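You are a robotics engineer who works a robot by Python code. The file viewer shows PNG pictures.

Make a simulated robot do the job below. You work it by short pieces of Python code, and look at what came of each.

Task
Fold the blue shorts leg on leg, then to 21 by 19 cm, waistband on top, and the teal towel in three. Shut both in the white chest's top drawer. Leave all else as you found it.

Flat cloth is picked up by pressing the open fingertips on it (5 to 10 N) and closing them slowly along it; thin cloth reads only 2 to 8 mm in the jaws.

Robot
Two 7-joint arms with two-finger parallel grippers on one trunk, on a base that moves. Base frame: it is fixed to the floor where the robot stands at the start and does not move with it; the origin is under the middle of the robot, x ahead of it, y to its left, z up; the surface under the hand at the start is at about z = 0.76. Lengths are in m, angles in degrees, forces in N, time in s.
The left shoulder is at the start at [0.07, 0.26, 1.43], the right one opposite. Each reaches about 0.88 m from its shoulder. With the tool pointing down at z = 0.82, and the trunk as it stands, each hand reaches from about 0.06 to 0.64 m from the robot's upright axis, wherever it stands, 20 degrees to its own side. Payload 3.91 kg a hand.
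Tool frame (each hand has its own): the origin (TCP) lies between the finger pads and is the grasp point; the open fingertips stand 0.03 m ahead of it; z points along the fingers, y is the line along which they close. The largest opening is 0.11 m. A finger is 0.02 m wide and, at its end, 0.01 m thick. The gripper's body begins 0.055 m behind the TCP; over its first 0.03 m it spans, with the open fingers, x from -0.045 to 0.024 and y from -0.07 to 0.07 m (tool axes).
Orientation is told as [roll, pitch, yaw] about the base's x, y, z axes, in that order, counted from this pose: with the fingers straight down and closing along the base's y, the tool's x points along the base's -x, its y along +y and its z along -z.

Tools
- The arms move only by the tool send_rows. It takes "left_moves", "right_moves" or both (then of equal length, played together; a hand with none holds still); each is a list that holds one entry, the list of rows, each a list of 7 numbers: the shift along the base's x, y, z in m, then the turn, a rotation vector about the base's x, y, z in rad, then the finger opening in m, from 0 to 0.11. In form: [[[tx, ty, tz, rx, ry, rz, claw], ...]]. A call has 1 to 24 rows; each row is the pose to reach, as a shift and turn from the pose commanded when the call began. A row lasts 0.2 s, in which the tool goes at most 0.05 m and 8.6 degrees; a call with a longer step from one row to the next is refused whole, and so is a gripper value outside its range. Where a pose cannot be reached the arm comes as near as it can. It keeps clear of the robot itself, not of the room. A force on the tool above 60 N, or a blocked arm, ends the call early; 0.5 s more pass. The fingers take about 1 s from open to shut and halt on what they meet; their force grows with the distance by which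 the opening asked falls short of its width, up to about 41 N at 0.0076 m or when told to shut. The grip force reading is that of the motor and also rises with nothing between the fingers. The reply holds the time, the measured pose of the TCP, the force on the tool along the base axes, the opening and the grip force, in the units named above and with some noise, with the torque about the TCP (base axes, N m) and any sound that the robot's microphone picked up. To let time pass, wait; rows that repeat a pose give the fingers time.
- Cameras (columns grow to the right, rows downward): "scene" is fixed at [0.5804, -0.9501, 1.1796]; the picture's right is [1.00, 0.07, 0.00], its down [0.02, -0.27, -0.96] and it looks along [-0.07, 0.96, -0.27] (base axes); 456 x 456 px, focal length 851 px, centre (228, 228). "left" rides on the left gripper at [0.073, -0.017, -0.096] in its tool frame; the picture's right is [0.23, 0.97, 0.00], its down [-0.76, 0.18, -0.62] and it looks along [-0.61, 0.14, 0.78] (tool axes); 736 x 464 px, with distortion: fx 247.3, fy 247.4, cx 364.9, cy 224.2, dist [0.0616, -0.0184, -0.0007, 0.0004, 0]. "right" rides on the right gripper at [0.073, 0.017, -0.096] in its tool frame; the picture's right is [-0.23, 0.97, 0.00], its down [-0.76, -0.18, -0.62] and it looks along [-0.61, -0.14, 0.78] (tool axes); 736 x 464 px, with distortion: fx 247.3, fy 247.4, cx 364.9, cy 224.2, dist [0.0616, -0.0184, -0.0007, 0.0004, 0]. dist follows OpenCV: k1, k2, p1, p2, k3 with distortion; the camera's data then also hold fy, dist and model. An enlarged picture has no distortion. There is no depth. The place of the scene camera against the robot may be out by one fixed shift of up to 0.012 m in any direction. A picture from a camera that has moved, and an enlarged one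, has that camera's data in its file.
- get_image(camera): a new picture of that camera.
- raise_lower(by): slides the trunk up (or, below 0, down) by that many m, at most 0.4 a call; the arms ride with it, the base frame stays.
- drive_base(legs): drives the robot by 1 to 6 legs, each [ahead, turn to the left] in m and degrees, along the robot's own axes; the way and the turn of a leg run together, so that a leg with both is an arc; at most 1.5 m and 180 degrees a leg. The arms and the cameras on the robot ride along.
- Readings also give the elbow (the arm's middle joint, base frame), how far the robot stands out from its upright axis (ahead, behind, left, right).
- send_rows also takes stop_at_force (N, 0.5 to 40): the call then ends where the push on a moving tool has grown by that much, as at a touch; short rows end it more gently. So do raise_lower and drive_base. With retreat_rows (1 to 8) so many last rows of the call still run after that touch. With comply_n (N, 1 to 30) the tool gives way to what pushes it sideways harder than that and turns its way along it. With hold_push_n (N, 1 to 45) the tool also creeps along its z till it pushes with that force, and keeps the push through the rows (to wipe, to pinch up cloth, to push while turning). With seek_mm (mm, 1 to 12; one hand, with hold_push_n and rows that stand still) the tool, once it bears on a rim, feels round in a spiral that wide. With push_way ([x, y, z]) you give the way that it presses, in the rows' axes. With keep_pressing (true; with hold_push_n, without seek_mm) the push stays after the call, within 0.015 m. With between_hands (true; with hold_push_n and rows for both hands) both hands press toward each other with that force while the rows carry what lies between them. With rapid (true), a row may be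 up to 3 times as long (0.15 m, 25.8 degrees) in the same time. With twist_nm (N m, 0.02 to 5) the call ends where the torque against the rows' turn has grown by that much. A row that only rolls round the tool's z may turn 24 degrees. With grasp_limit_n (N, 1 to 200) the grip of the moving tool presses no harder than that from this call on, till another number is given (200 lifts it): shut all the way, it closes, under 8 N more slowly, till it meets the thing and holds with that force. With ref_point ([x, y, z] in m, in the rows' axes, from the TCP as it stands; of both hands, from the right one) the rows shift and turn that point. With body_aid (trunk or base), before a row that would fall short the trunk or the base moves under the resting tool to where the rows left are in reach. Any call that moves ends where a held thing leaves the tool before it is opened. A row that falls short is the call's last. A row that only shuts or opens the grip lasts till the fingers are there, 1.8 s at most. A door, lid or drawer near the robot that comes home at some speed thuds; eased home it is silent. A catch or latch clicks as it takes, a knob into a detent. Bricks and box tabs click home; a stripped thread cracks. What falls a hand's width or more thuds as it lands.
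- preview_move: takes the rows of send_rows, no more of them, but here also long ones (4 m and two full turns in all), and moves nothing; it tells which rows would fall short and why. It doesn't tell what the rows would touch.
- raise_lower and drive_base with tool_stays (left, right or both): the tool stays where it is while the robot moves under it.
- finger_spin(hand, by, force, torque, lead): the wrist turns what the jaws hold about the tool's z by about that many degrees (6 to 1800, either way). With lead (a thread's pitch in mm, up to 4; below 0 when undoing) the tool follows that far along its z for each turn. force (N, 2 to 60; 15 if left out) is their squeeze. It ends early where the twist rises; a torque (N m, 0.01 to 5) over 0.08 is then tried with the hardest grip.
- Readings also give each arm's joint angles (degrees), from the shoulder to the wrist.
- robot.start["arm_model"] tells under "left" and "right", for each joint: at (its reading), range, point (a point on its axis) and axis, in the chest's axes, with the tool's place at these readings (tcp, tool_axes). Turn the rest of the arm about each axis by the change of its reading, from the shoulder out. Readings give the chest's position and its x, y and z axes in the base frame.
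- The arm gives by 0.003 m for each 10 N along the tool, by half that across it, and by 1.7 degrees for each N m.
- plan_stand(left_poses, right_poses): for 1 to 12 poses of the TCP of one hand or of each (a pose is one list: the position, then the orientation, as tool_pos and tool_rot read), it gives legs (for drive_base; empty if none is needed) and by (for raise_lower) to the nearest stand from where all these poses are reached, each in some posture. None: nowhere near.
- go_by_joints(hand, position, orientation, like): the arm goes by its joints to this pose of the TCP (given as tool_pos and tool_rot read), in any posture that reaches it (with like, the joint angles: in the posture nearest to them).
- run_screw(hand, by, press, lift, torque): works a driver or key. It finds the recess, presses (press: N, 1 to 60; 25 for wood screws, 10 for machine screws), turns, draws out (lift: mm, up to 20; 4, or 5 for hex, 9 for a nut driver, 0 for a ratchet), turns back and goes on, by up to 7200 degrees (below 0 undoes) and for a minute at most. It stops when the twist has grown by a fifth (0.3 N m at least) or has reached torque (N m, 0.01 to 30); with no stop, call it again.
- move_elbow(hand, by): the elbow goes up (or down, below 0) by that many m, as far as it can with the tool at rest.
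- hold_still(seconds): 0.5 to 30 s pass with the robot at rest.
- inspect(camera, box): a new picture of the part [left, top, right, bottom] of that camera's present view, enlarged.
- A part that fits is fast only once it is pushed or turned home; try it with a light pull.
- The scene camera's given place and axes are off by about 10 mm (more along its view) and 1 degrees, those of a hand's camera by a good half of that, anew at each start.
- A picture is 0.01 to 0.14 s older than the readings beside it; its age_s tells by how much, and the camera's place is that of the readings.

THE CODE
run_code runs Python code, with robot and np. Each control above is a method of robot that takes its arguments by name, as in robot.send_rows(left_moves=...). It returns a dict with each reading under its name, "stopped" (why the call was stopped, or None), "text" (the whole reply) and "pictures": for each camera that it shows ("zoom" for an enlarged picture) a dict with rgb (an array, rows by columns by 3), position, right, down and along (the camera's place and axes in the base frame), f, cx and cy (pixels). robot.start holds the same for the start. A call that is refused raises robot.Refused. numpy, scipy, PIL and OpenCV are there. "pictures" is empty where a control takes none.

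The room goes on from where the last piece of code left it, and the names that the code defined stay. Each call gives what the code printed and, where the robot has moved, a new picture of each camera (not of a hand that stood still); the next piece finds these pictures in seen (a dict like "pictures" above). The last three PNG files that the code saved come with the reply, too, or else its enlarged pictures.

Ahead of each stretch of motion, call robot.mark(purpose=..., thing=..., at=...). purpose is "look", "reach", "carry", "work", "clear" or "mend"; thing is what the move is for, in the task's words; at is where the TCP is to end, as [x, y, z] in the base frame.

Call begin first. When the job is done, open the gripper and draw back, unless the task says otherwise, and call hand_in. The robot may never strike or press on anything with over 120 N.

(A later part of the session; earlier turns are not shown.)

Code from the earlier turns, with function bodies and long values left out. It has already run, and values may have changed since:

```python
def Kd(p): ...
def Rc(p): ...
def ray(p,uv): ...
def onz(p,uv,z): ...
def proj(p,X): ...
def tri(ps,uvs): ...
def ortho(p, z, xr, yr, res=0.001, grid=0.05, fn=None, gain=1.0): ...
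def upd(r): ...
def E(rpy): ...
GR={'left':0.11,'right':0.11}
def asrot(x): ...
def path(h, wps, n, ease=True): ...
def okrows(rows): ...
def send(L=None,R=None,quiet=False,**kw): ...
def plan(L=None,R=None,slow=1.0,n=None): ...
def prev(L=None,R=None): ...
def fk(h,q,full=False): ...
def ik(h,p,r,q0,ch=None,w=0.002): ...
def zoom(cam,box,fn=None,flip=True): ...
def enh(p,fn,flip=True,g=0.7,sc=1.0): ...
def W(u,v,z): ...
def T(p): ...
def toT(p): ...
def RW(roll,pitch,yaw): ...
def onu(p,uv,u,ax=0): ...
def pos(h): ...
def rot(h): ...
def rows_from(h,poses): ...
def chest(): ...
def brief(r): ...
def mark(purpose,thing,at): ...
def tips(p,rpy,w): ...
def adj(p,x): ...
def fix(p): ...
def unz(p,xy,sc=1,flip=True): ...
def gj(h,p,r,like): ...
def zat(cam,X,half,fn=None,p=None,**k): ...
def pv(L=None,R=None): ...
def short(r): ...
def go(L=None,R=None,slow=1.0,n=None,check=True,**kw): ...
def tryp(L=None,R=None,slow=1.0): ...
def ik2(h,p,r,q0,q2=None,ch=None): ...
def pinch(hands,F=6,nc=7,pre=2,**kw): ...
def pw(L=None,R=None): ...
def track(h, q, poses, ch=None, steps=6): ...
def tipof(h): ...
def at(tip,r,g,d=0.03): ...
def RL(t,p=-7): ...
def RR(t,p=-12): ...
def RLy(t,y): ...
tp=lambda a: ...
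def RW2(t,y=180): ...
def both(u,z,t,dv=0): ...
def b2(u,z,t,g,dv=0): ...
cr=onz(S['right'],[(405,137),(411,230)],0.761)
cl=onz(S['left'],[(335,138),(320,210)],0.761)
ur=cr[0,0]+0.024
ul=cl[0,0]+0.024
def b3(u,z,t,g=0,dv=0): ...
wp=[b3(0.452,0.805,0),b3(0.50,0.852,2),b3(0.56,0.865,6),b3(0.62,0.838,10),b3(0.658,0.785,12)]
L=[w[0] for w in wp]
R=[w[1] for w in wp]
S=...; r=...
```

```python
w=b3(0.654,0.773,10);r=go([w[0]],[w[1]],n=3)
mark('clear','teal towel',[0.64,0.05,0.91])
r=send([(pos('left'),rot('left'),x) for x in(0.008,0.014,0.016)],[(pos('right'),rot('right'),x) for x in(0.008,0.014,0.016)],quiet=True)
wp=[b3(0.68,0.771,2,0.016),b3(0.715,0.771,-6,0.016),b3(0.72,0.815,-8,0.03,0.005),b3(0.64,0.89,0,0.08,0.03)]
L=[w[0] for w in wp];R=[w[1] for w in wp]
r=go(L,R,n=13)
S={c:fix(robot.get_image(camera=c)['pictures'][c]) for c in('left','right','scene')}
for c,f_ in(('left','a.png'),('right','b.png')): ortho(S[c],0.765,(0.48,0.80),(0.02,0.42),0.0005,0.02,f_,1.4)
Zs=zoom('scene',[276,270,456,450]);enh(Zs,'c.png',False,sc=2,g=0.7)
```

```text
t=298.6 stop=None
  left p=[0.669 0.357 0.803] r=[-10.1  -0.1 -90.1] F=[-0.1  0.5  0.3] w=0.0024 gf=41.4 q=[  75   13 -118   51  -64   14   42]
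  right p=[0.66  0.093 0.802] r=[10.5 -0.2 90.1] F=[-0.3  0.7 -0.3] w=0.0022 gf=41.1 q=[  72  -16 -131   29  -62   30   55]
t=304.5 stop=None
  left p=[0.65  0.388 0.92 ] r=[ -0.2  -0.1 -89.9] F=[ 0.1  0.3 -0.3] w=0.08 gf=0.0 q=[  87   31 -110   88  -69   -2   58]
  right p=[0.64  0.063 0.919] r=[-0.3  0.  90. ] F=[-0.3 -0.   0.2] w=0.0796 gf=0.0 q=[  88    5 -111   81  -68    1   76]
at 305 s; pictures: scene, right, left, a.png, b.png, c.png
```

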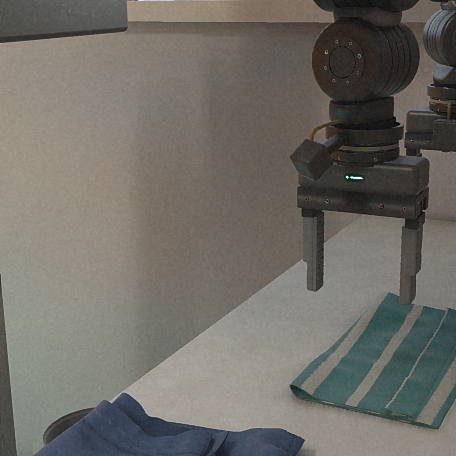

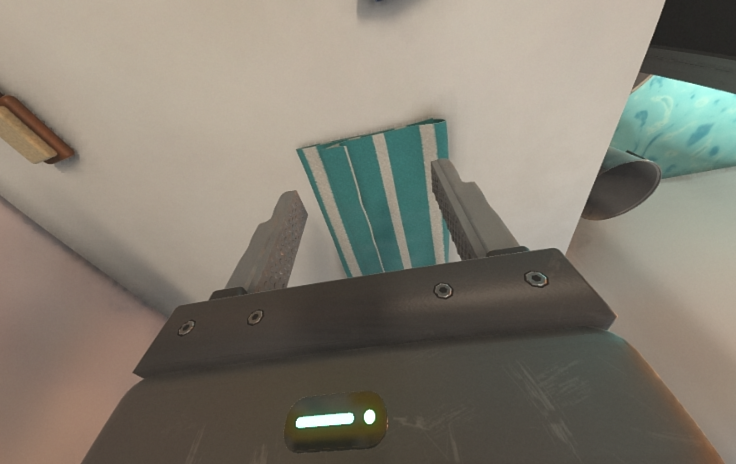

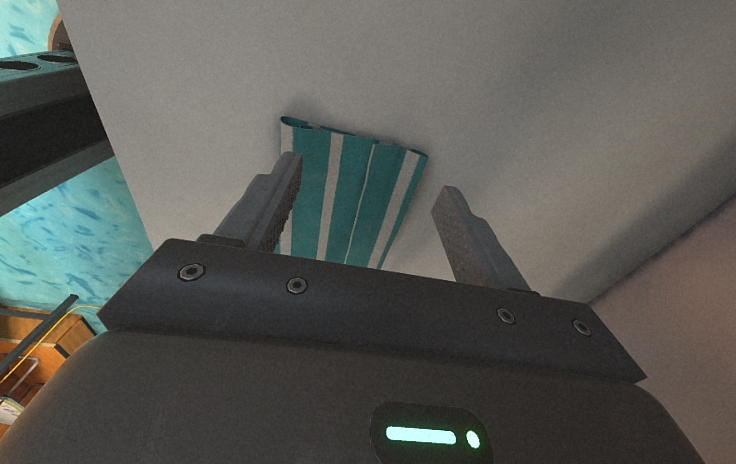

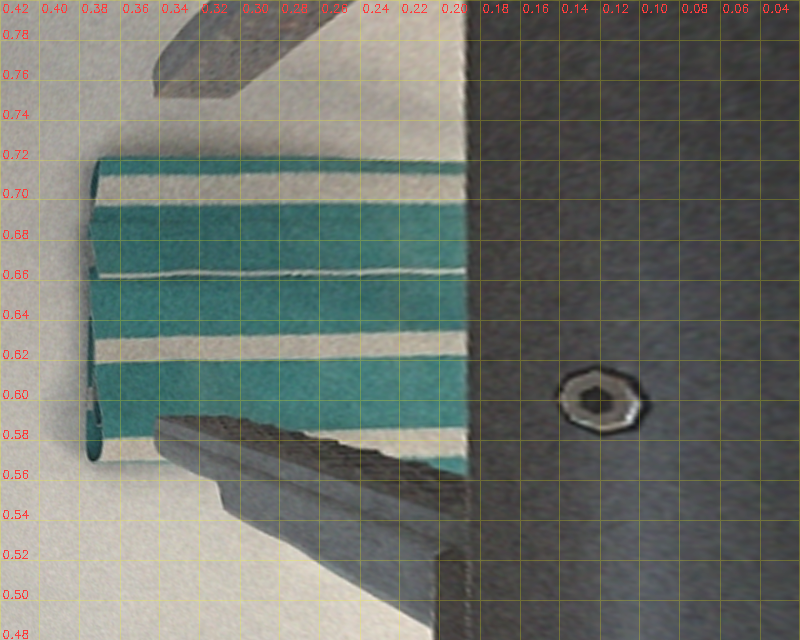

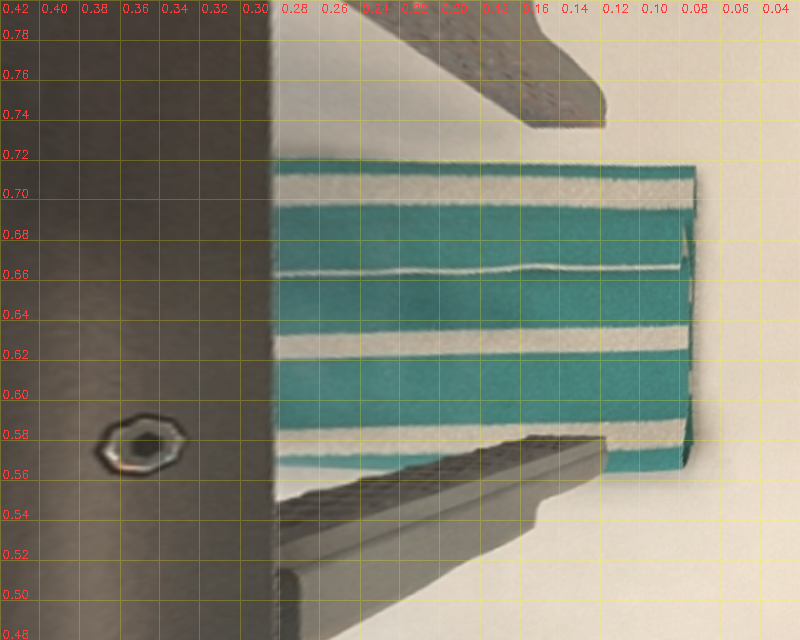

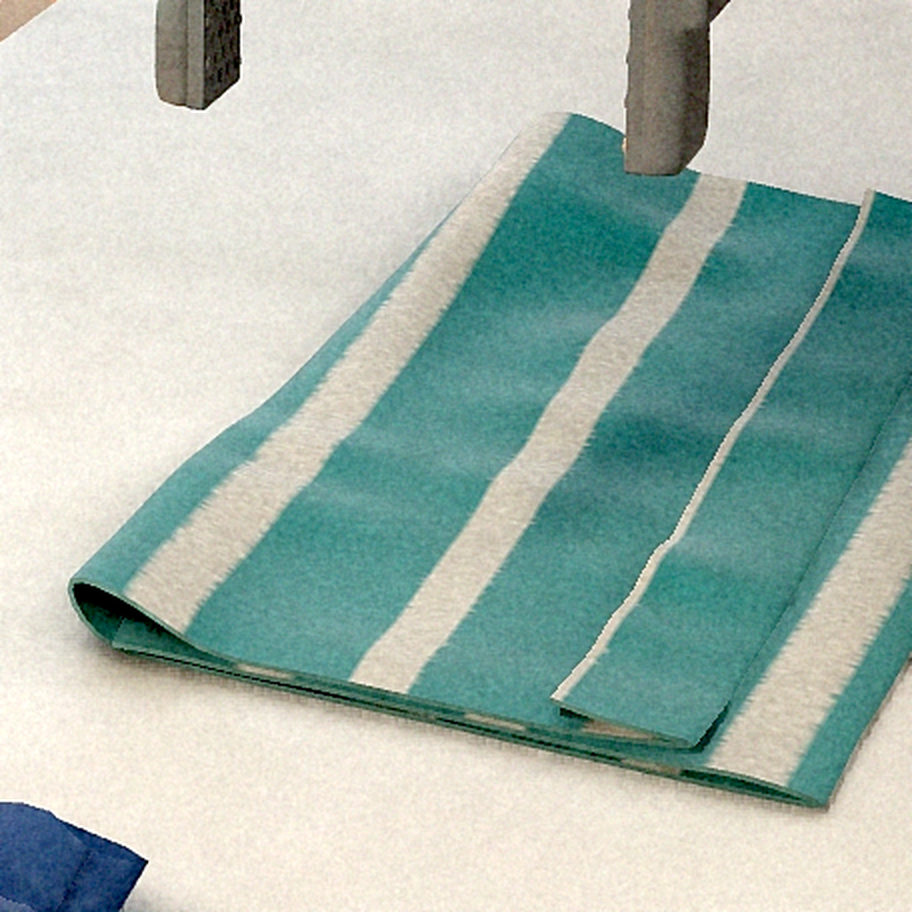

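```python
def b4(u,z,t,g,vl=0.305,vr=0.14): return at([u+g/2,vl,z],RL(t,0),g),at([u+g/2,vr,z],RR(t,0),g)   # u: inner face of the near finger
wp=[b4(0.655,0.80,-3,0.06),b4(0.656,0.768,-3,0.06)]
wq=[b4(0.69,0.7672,-3,0.045),b4(0.73,0.7665,-5,0.02),b4(0.74,0.767,-6,0.02)]
if tryp([w[0] for w in wp+wq],[w[1] for w in wp+wq]):
    mark('mend','teal towel',wp[-1][1][0])
    r=go([w[0] for w in wp],[w[1] for w in wp],n=8)
    Zs=zoom('scene',[346,340,456,450]);enh(Zs,'c.png',False,sc=2,g=0.7)
```

```text
6 right hand would fall short: row 6 (row 6: the arm would meet the robot's body; short by 0.005 m and 0.0 degrees; the last pose is in reach with the trunk moved by -0.15 m; with body_aid the robot looks for a place from which the rows are in reach)
at 305 s; pictures: scene
```

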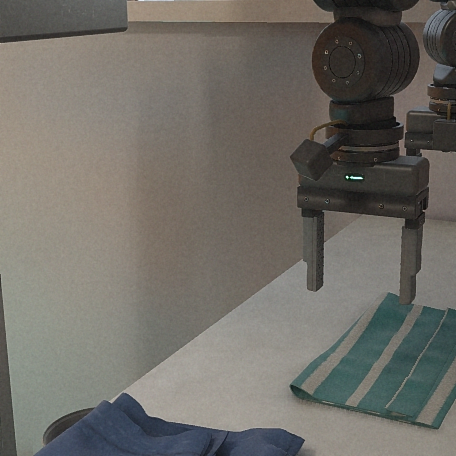

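```python
wq=[b4(0.69,0.7672,-3,0.045),b4(0.722,0.7675,-8,0.022),b4(0.738,0.7685,-13,0.02)]
if tryp([w[0] for w in wp+wq],[w[1] for w in wp+wq]):
    mark('mend','teal towel',wp[-1][1][0])
    r=go([w[0] for w in wp],[w[1] for w in wp],n=8)
    Zs=zoom('scene',[346,340,456,450]);enh(Zs,'c.png',False,sc=2,g=0.7)
    Zr=zat('right',tipof('right'),90);enh(Zr,'b.png',sc=1.5,g=0.7)
```

```text
6 right hand would fall short: row 5, 6 (row 5: the arm would meet the robot's body; short by 0.025 m and 4.0 degrees; another posture of the arm reaches the last pose; with body_aid the robot looks for a place from which the rows are in reach)
at 305 s; pictures: scene
```

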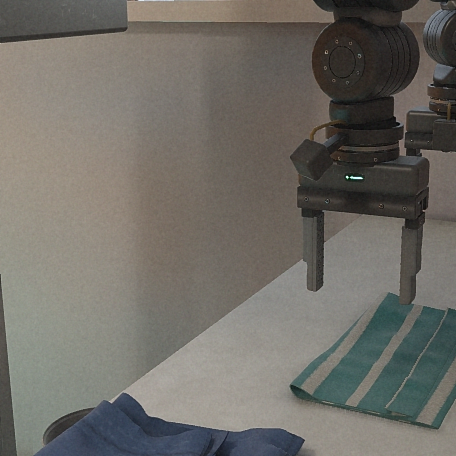

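```python
for vl,vr in[(0.315,0.13),(0.325,0.12),(0.335,0.11)]:
    wp=[b4(0.655,0.80,-3,0.06,vl,vr),b4(0.656,0.768,-3,0.06,vl,vr)]
    wq=[b4(0.69,0.7672,-3,0.045,vl,vr),b4(0.722,0.7668,-5,0.022,vl,vr),b4(0.735,0.7675,-8,0.02,vl,vr)]
    if tryp([w[0] for w in wp+wq],[w[1] for w in wp+wq],2):
        print(vl,vr)
        mark('mend','teal towel',wp[-1][1][0])
        r=go([w[0] for w in wp],[w[1] for w in wp],n=8)
        Zs=zoom('scene',[346,340,456,450]);enh(Zs,'c.png',False,sc=2,g=0.7)
        Zr=zat('right',tipof('right'),90);enh(Zr,'b.png',sc=1.5,g=0.7)
        break
```

```text
9 every row is in reach
0.315 0.13
t=306.6 stop=None
  left p=[0.685 0.315 0.798] r=[  2.6   0.2 -89.9] F=[-0.1  0.4 -0.1] w=0.06 gf=0.1 q=[  74   14 -114   62  -57   -4   51]
  right p=[0.684 0.131 0.798] r=[-2.9  0.1 90.1] F=[0.1 0.1 0.2] w=0.0595 gf=0.2 q=[  72  -16 -123   34  -58    9   59]
at 307 s; pictures: scene, right, left, c.png, b.png
```

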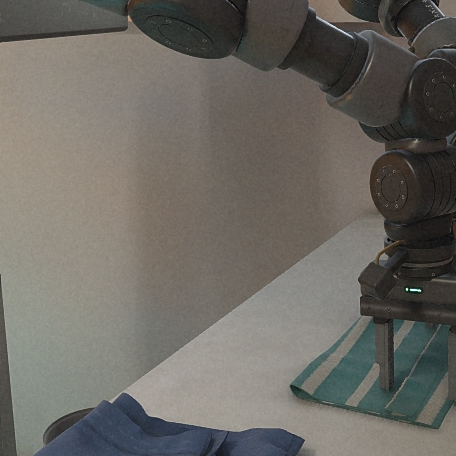

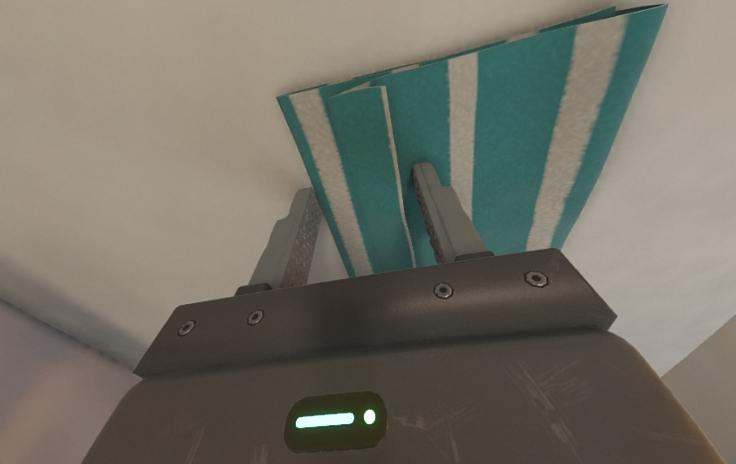

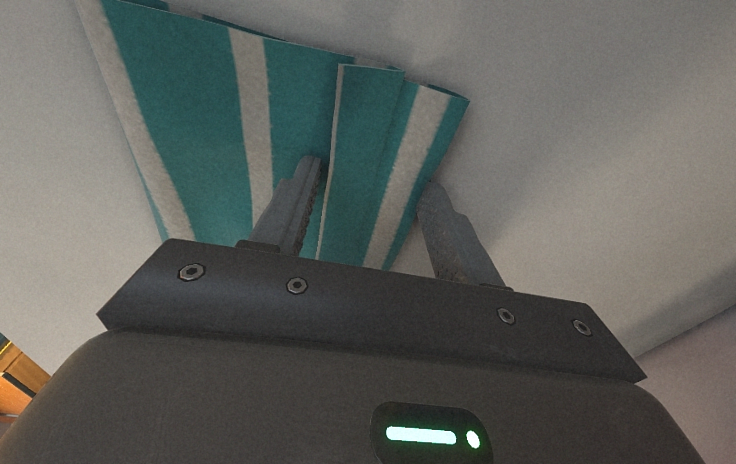

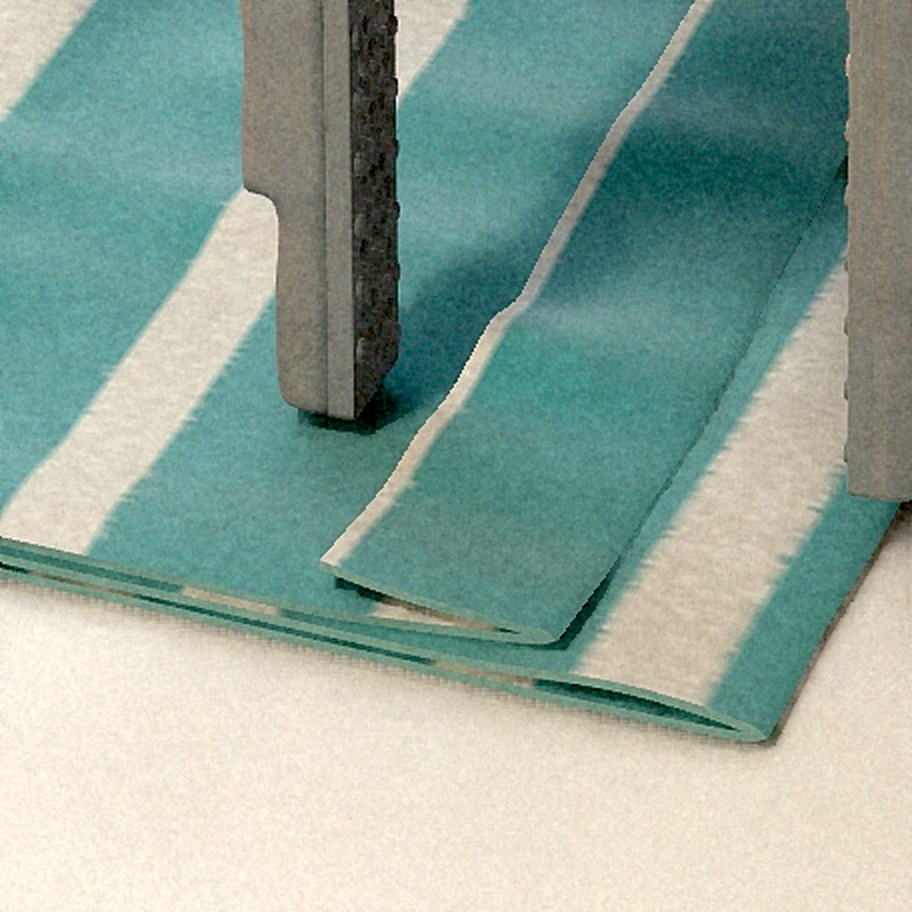

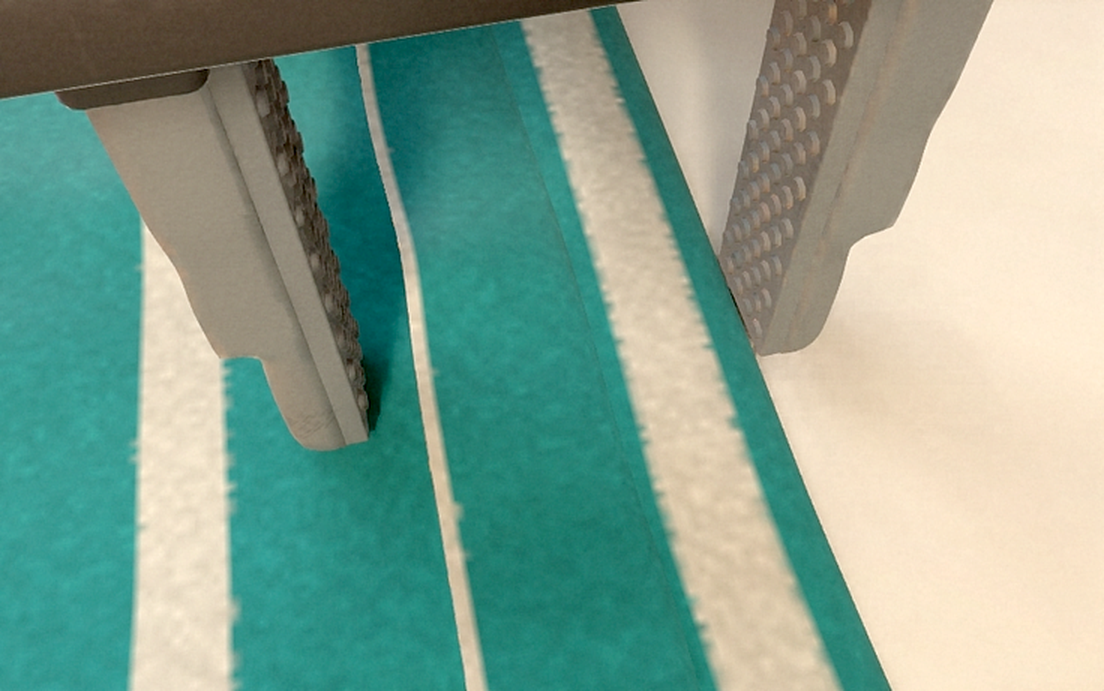

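```python
wq=[b4(0.662,0.7672,-3,0.06,vl,vr),b4(0.69,0.7668,-3,0.05,vl,vr),b4(0.722,0.7668,-5,0.026,vl,vr),b4(0.735,0.7675,-8,0.022,vl,vr)]
mark('mend','teal towel',wq[-1][1][0])
r=go([w[0] for w in wq],[w[1] for w in wq],n=12)
mark('clear','teal towel',[0.64,0.06,0.91])
wp=[b4(0.725,0.81,-8,0.03,vl+0.01,vr-0.01),b4(0.60,0.89,0,0.08,0.385,0.06)]
r=go([w[0] for w in wp],[w[1] for w in wp],slow=1.4)
S={c:fix(robot.get_image(camera=c)['pictures'][c]) for c in('left','right','scene')}
for c,f_ in(('left','a.png'),('right','b.png')): ortho(S[c],0.765,(0.48,0.80),(0.02,0.42),0.0005,0.02,f_,1.4)
```

```text
Traceback (most recent call last):
  File "code104", line 4, in <module>
    r=go([w[0] for w in wq],[w[1] for w in wq],n=12)
  File "code24", line 14, in go
    if 'every row' not in t: raise RuntimeError(t)
                             ^^^^^^^^^^^^^^^^^^^^^
RuntimeError: right hand would fall short: row 6, 7, 8, 9, 10, 11, 12 (row 6: joint 2, 3 at its end (1 is at the shoulder); short by 0.007 m and 0.0 degrees; another posture of the arm reaches the last pose; with body_aid the robot looks for a place from which the rows are in reach)
at 307 s; pictures: scene
```

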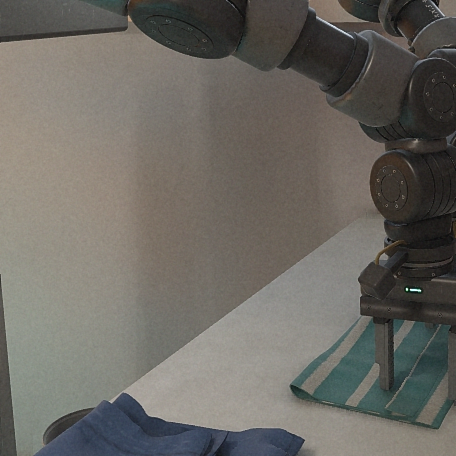

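```python
r=upd(robot.raise_lower(by=-0.10,tool_stays='both'));brief(r)
r=go([w[0] for w in wq],[w[1] for w in wq],n=12)
mark('clear','teal towel',[0.64,0.06,0.91])
wp=[b4(0.725,0.81,-8,0.03,vl+0.01,vr-0.01),b4(0.60,0.89,0,0.08,0.385,0.06)]
r=go([w[0] for w in wp],[w[1] for w in wp],slow=1.4)
S={c:fix(robot.get_image(camera=c)['pictures'][c]) for c in('left','right','scene')}
for c,f_ in(('left','a.png'),('right','b.png')): ortho(S[c],0.765,(0.48,0.80),(0.02,0.42),0.0005,0.02,f_,1.4)
```

```text
t=308.8 stop=None
  left p=[0.684 0.315 0.798] r=[  2.8   0.1 -90. ] F=[ 0.3  0.4 -0.1] w=0.06 gf=0.0 q=[  85   19 -110   77  -66   -3   59]
  right p=[0.684 0.13  0.799] r=[-3.  0. 90.] F=[0.  0.2 0.3] w=0.0595 gf=0.1 q=[  84   -9 -115   56  -66    6   68]
t=311.7 stop=None
  left p=[0.742 0.315 0.797] r=[  8.    0.1 -89.9] F=[ 0.2  0.3 -0.2] w=0.0221 gf=0.1 q=[  84   15 -111   64  -62   -2   51]
  right p=[0.742 0.13  0.796] r=[-7.6  0.1 90. ] F=[-0.2  0.   0. ] w=0.0216 gf=0.0 q=[  82  -16 -121   35  -62   12   58]
t=313.5 stop=None
  left p=[0.64  0.385 0.919] r=[  0.1   0.1 -90. ] F=[-0.   0.3 -0.2] w=0.0803 gf=0.1 q=[ 102   32 -114   99  -71    7   66]
  right p=[0.641 0.06  0.92 ] r=[-0.4 -0.1 90.1] F=[ 0.4 -0.  -0.1] w=0.0803 gf=0.0 q=[ 101    7 -112   89  -70   10   82]
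at 314 s; pictures: scene, right, left, a.png, b.png
```

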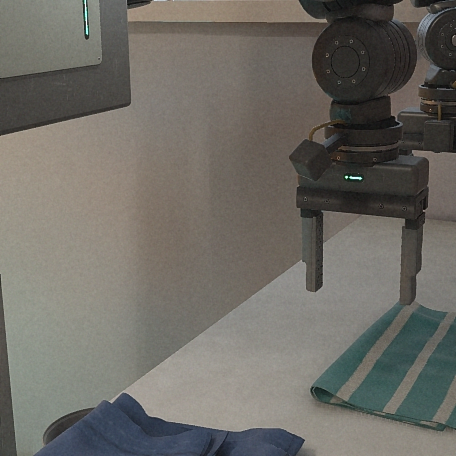

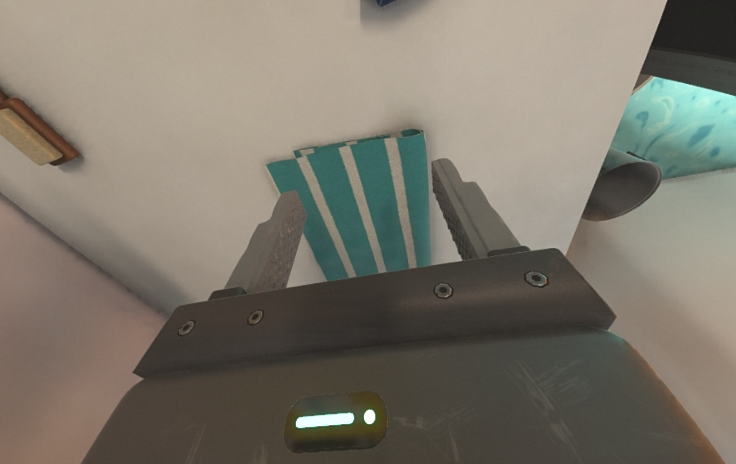

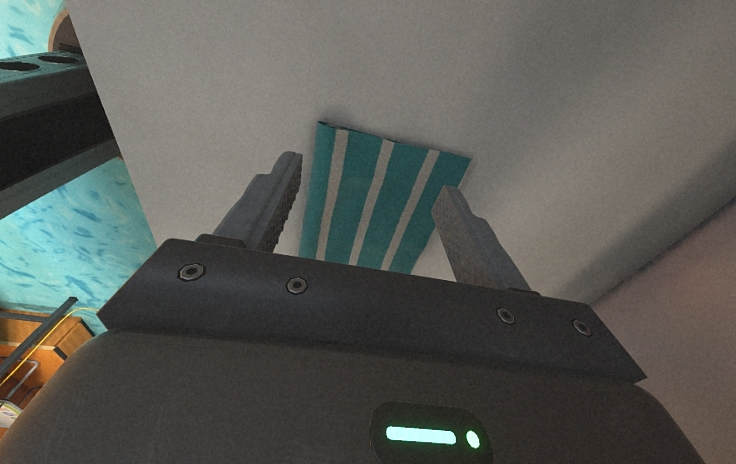

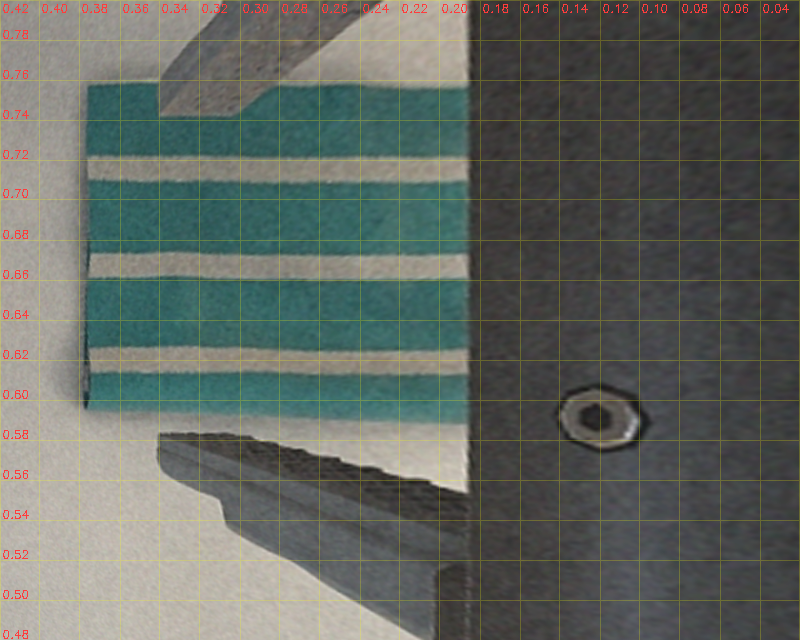

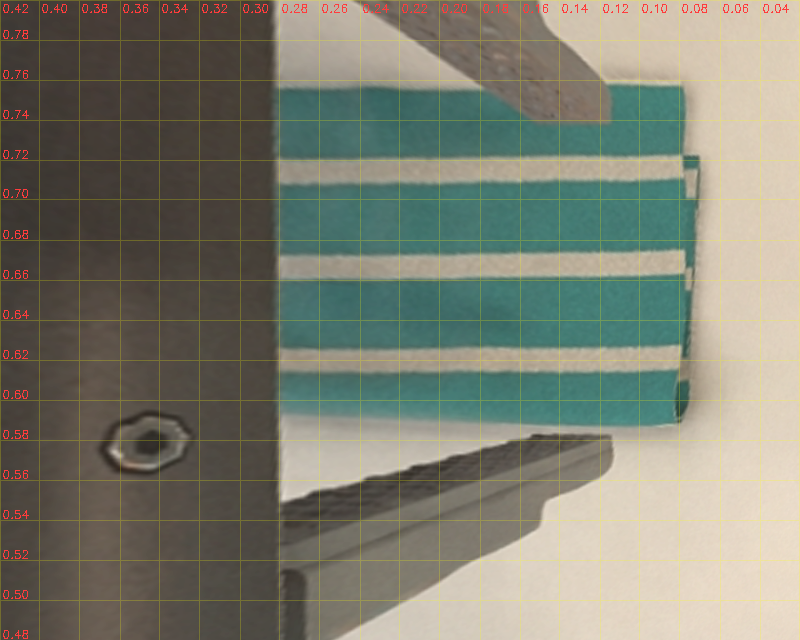

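```python
Zs=zoom('scene',[300,340,420,456]);enh(Zs,'c.png',False,sc=2,g=0.7)
Zr=zoom('right',[255,105,445,195]);enh(Zr,'b.png',sc=1.5,g=0.7)
Zl=zoom('left',[300,95,480,185]);enh(Zl,'a.png',sc=1.5,g=0.7)
```

```text
at 314 s; pictures: c.png, b.png, a.png
```

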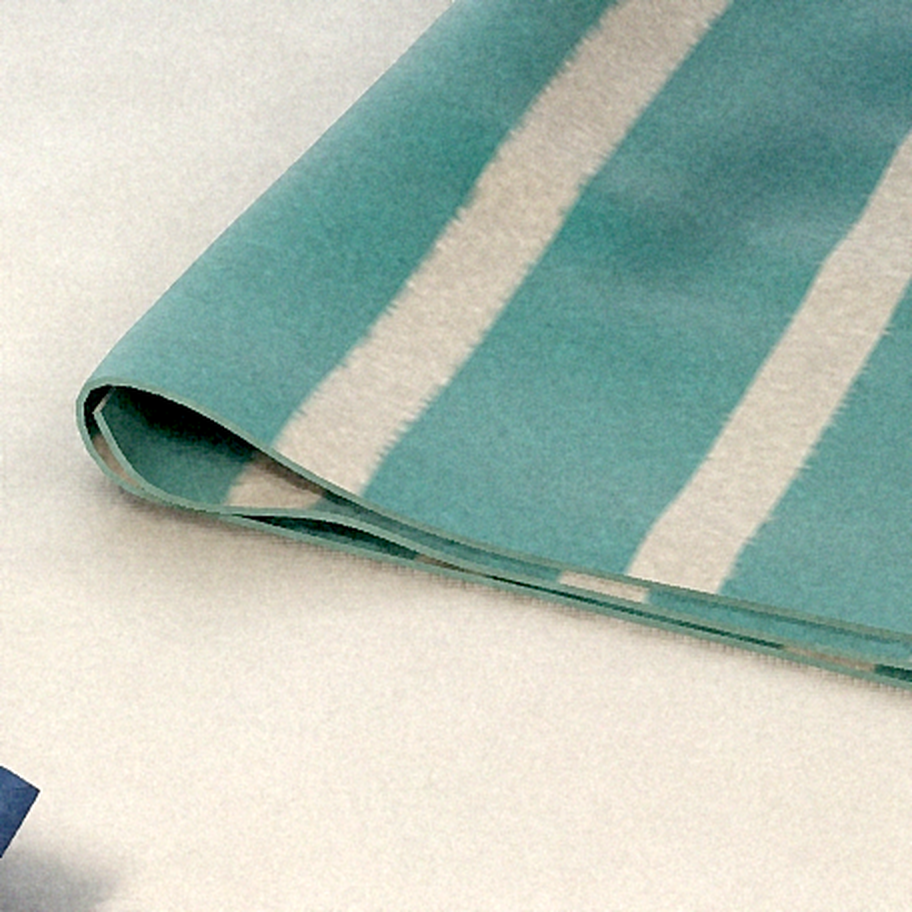

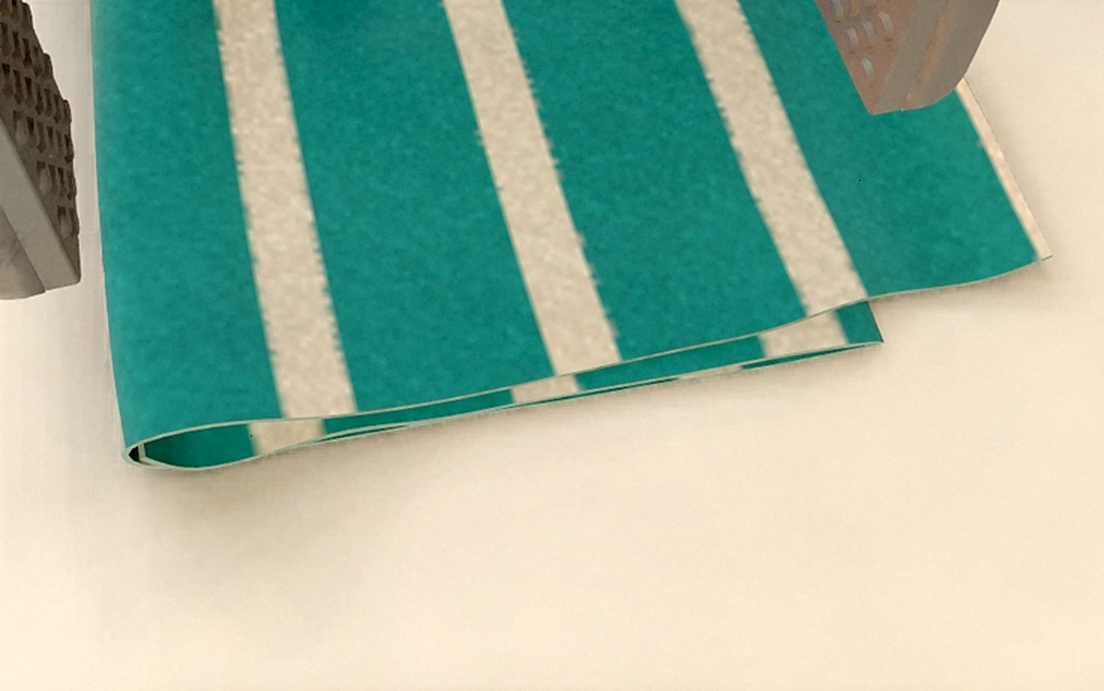

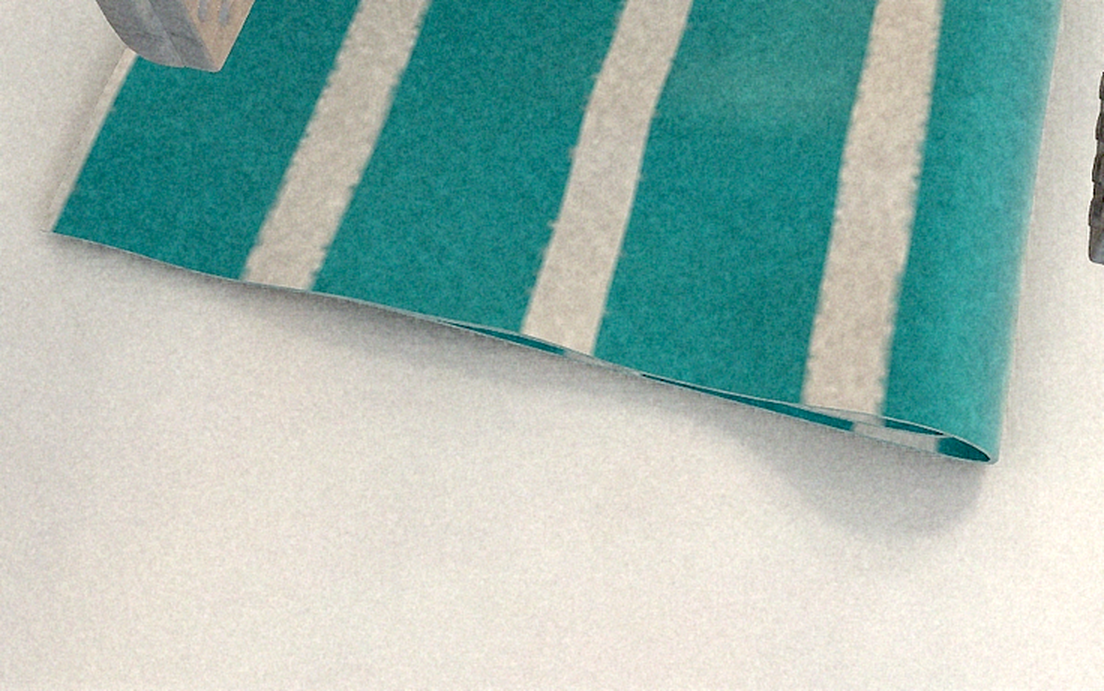

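```python
wp=[b4(0.636,0.80,-3,0.04,vl,vr),b4(0.636,0.7678,-3,0.04,vl,vr)]
mark('mend','teal towel',wp[-1][1][0])
r=go([w[0] for w in wp],[w[1] for w in wp],n=8)
wq=[b4(0.600,0.7678,-3,0.04,vl,vr)]
r=go([w[0] for w in wq],[w[1] for w in wq],n=8)
Zs=zoom('scene',[280,320,456,456]);enh(Zs,'c.png',False,sc=2,g=0.7)
S={c:fix(robot.get_image(camera=c)['pictures'][c]) for c in('left','right','scene')}
for c,f_ in(('left','a.png'),('right','b.png')): ortho(S[c],0.764,(0.52,0.80),(0.04,0.40),0.0005,0.02,f_,1.4)
```

```text
t=315.7 stop=None
  left p=[0.654 0.315 0.798] r=[  2.9   0.  -90. ] F=[0.4 0.6 0.1] w=0.0404 gf=0.0 q=[  88   20 -116   87  -61   -3   67]
  right p=[0.654 0.13  0.797] r=[-2.8  0.  89.7] F=[-0.2  0.2 -0.1] w=0.0404 gf=0.0 q=[  86   -7 -118   67  -63    4   77]
t=317.6 stop=None
  left p=[0.619 0.316 0.798] r=[  2.9  -0.1 -89.9] F=[0.  0.8 0. ] w=0.0404 gf=0.0 q=[  87   23 -116   96  -63   -8   72]
  right p=[0.619 0.13  0.798] r=[-2.9  0.  90.1] F=[-0.1  0.4  0.4] w=0.0404 gf=0.1 q=[  88   -5 -117   78  -63    0   84]
at 318 s; pictures: scene, right, left, c.png, a.png, b.png
```

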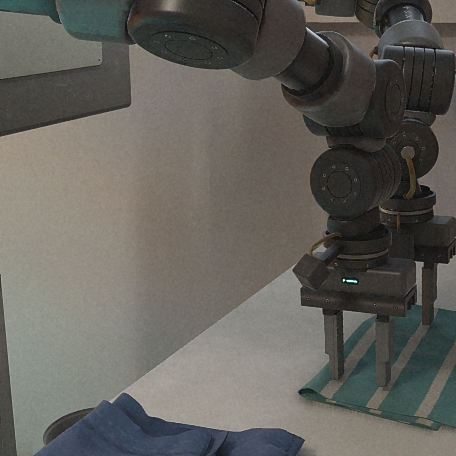

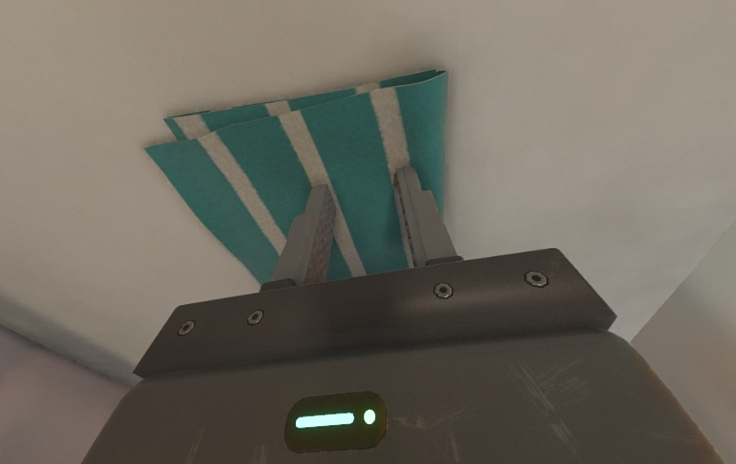

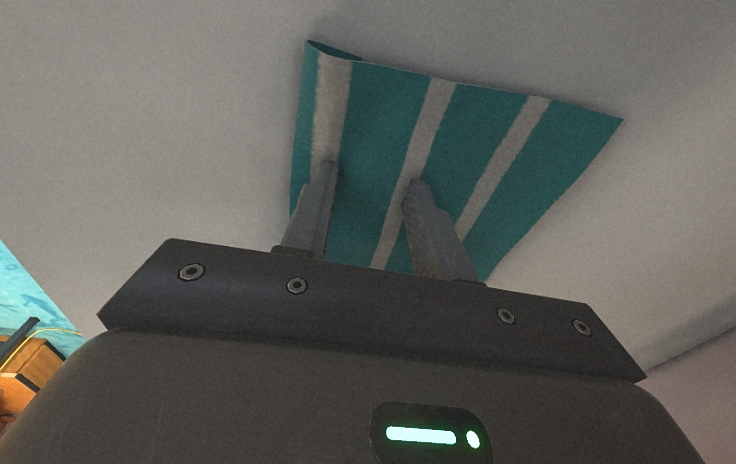

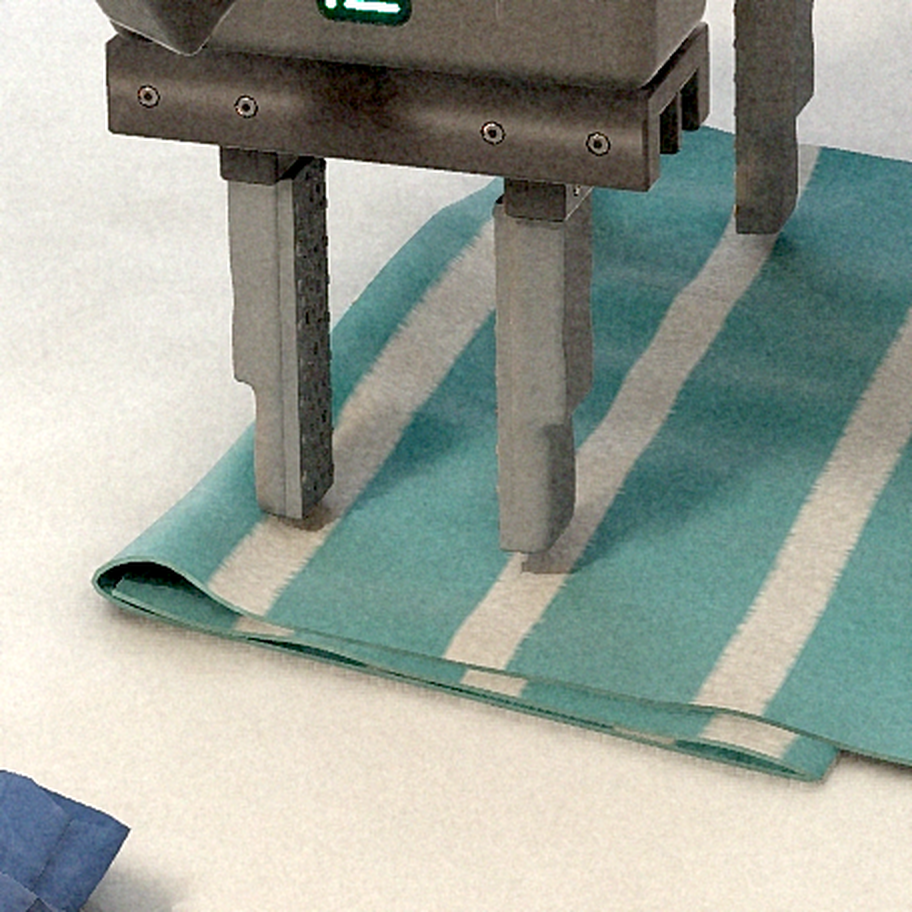

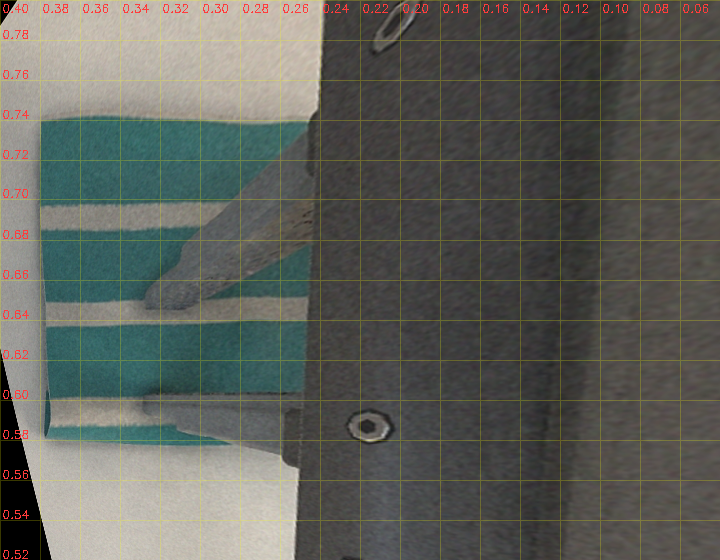

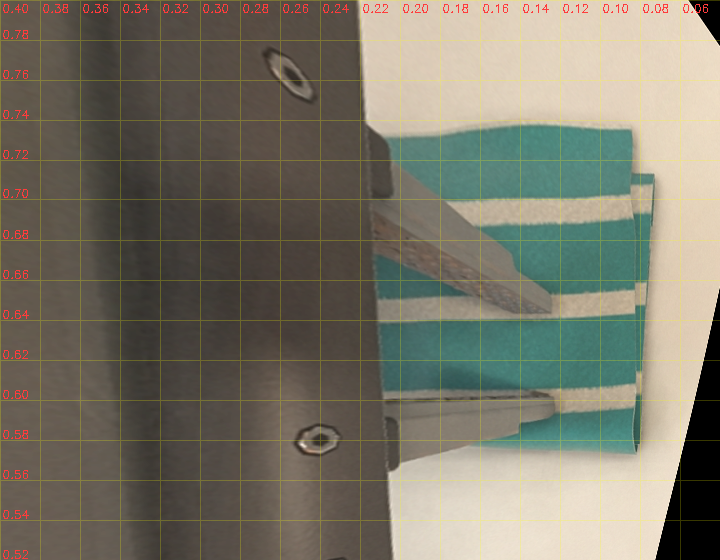

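```python
r=robot.get_image(camera='scene'); 
from PIL import Image
pics={}
for c in ['scene','left','right']:
    r=robot.get_image(camera=c); pics[c]=r['pictures'][c]
print(r['text'])
Image.fromarray(pics['scene']['rgb']).resize((912,912)).save('a.png')
Image.fromarray(pics['left']['rgb']).save('b.png')
Image.fromarray(pics['right']['rgb']).save('c.png')
```

```text
taken
at 318 s; pictures: a.png, b.png, c.png
```

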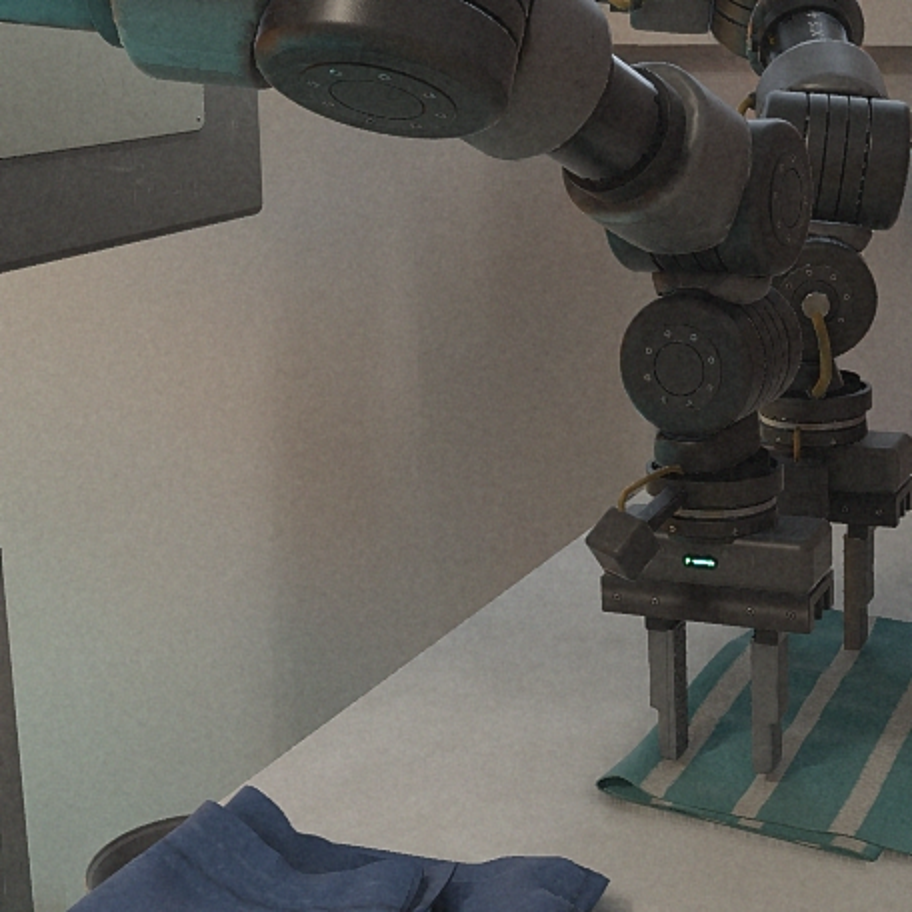

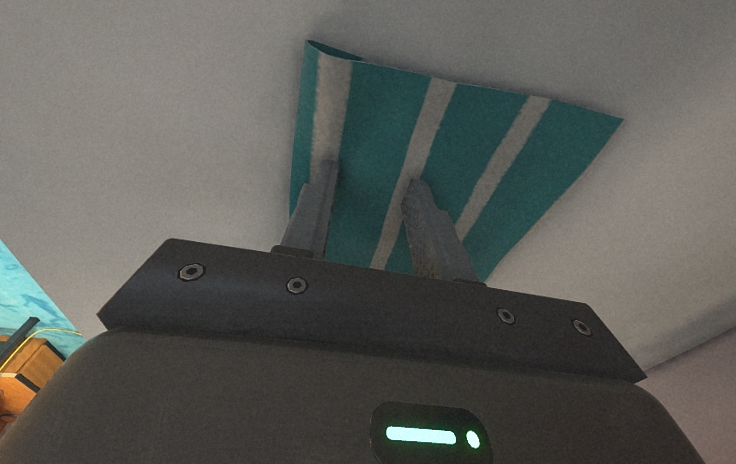

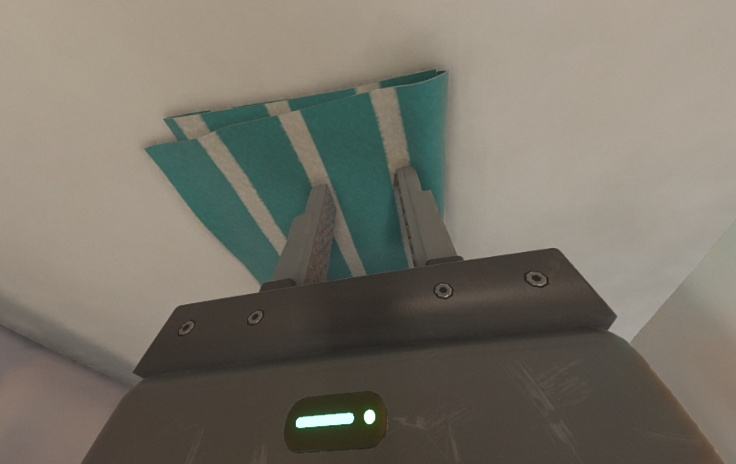

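```python
z=zoom('scene',[290,345,456,456]); enh(z,'a.png',False,0.8,1)
zr=zoom('right',[130,40,470,255]); enh(zr,'b.png',True,0.8,1)
ortho(fix(pics['right']),0.765,(0.54,0.80),(0.03,0.2),0.0004,0.02,'c.png',1.4)
print(z['rgb'].shape,zr['rgb'].shape)
print(pos('left'),pos('right'),GR)
```

```text
(456, 456, 3) (461, 736, 3)
[0.619 0.316 0.798] [0.619 0.13  0.798] {'left': np.float64(0.04), 'right': np.float64(0.04)}
at 318 s; pictures: a.png, b.png, c.png
```

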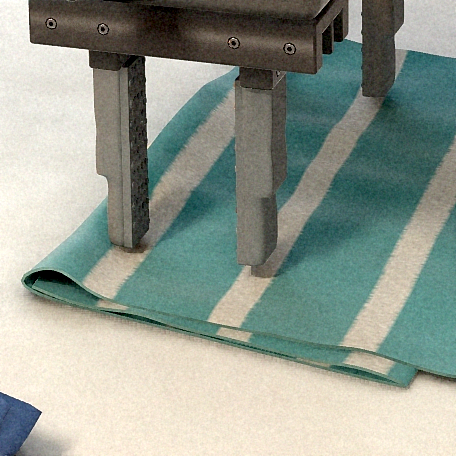

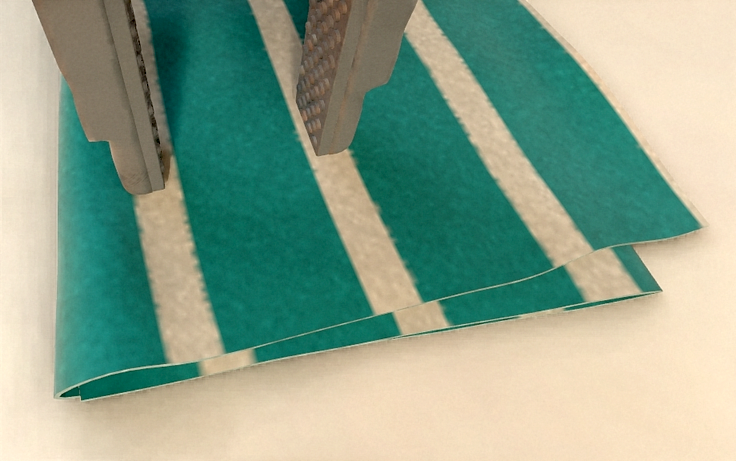

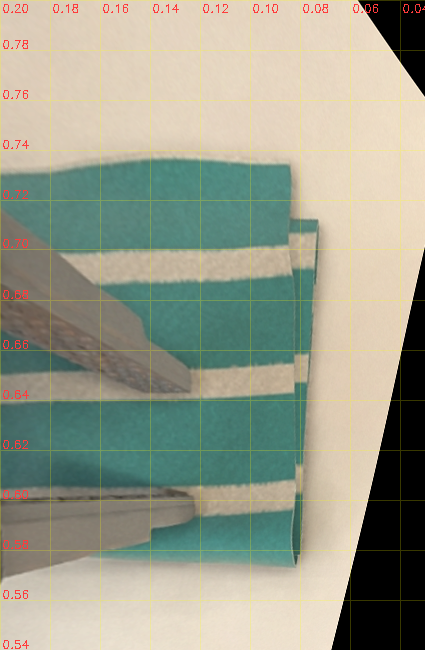

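```python
mark('work','teal towel',[0.62,0.13,0.798])
w=[b4(0.604,0.782,-3,0.04,0.315,0.13),b4(0.628,0.784,-3,0.04,0.315,0.13),b4(0.636,0.7678,-3,0.04,0.315,0.13)]
go([a for a,b in w],[b for a,b in w],slow=1.5)
w=[b4(0.604,0.7678,-3,0.04,0.315,0.13)]
go([a for a,b in w],[b for a,b in w],n=7)
pl=robot.get_image(camera='left')['pictures']['left'];pr=robot.get_image(camera='right')['pictures']['right']
a=ortho(fix(pl),0.765,(0.52,0.80),(0.25,0.43),0.0005,0.02,None,1.4);b=ortho(fix(pr),0.765,(0.52,0.80),(0.03,0.2),0.0005,0.02,None,1.4)
Image.fromarray(np.hstack([a,b])).save('a.png')
z=zoom('scene',[290,345,456,456]); enh(z,'b.png',False,0.8,1.5)
```

```text
t=318.6 stop=None
  left p=[0.654 0.315 0.798] r=[  2.9  -0.1 -90. ] F=[ 0.2  0.3 -0.1] w=0.0404 gf=0.1 q=[  87   21 -116   87  -62   -4   66]
  right p=[0.654 0.129 0.798] r=[-2.9  0.  90.2] F=[-0.2  0.   0.1] w=0.0404 gf=0.0 q=[  87   -7 -119   68  -62    5   77]
t=320.5 stop=None
  left p=[0.623 0.315 0.797] r=[  3.3   0.1 -89.9] F=[0.3 0.4 0.1] w=0.0404 gf=0.1 q=[  88   22 -117   95  -62   -8   72]
  right p=[0.623 0.13  0.797] r=[-2.9 -0.  89.7] F=[0.1 0.1 0.1] w=0.0404 gf=0.0 q=[  87   -5 -118   77  -62    1   84]
at 321 s; pictures: scene, right, left, a.png, b.png
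```

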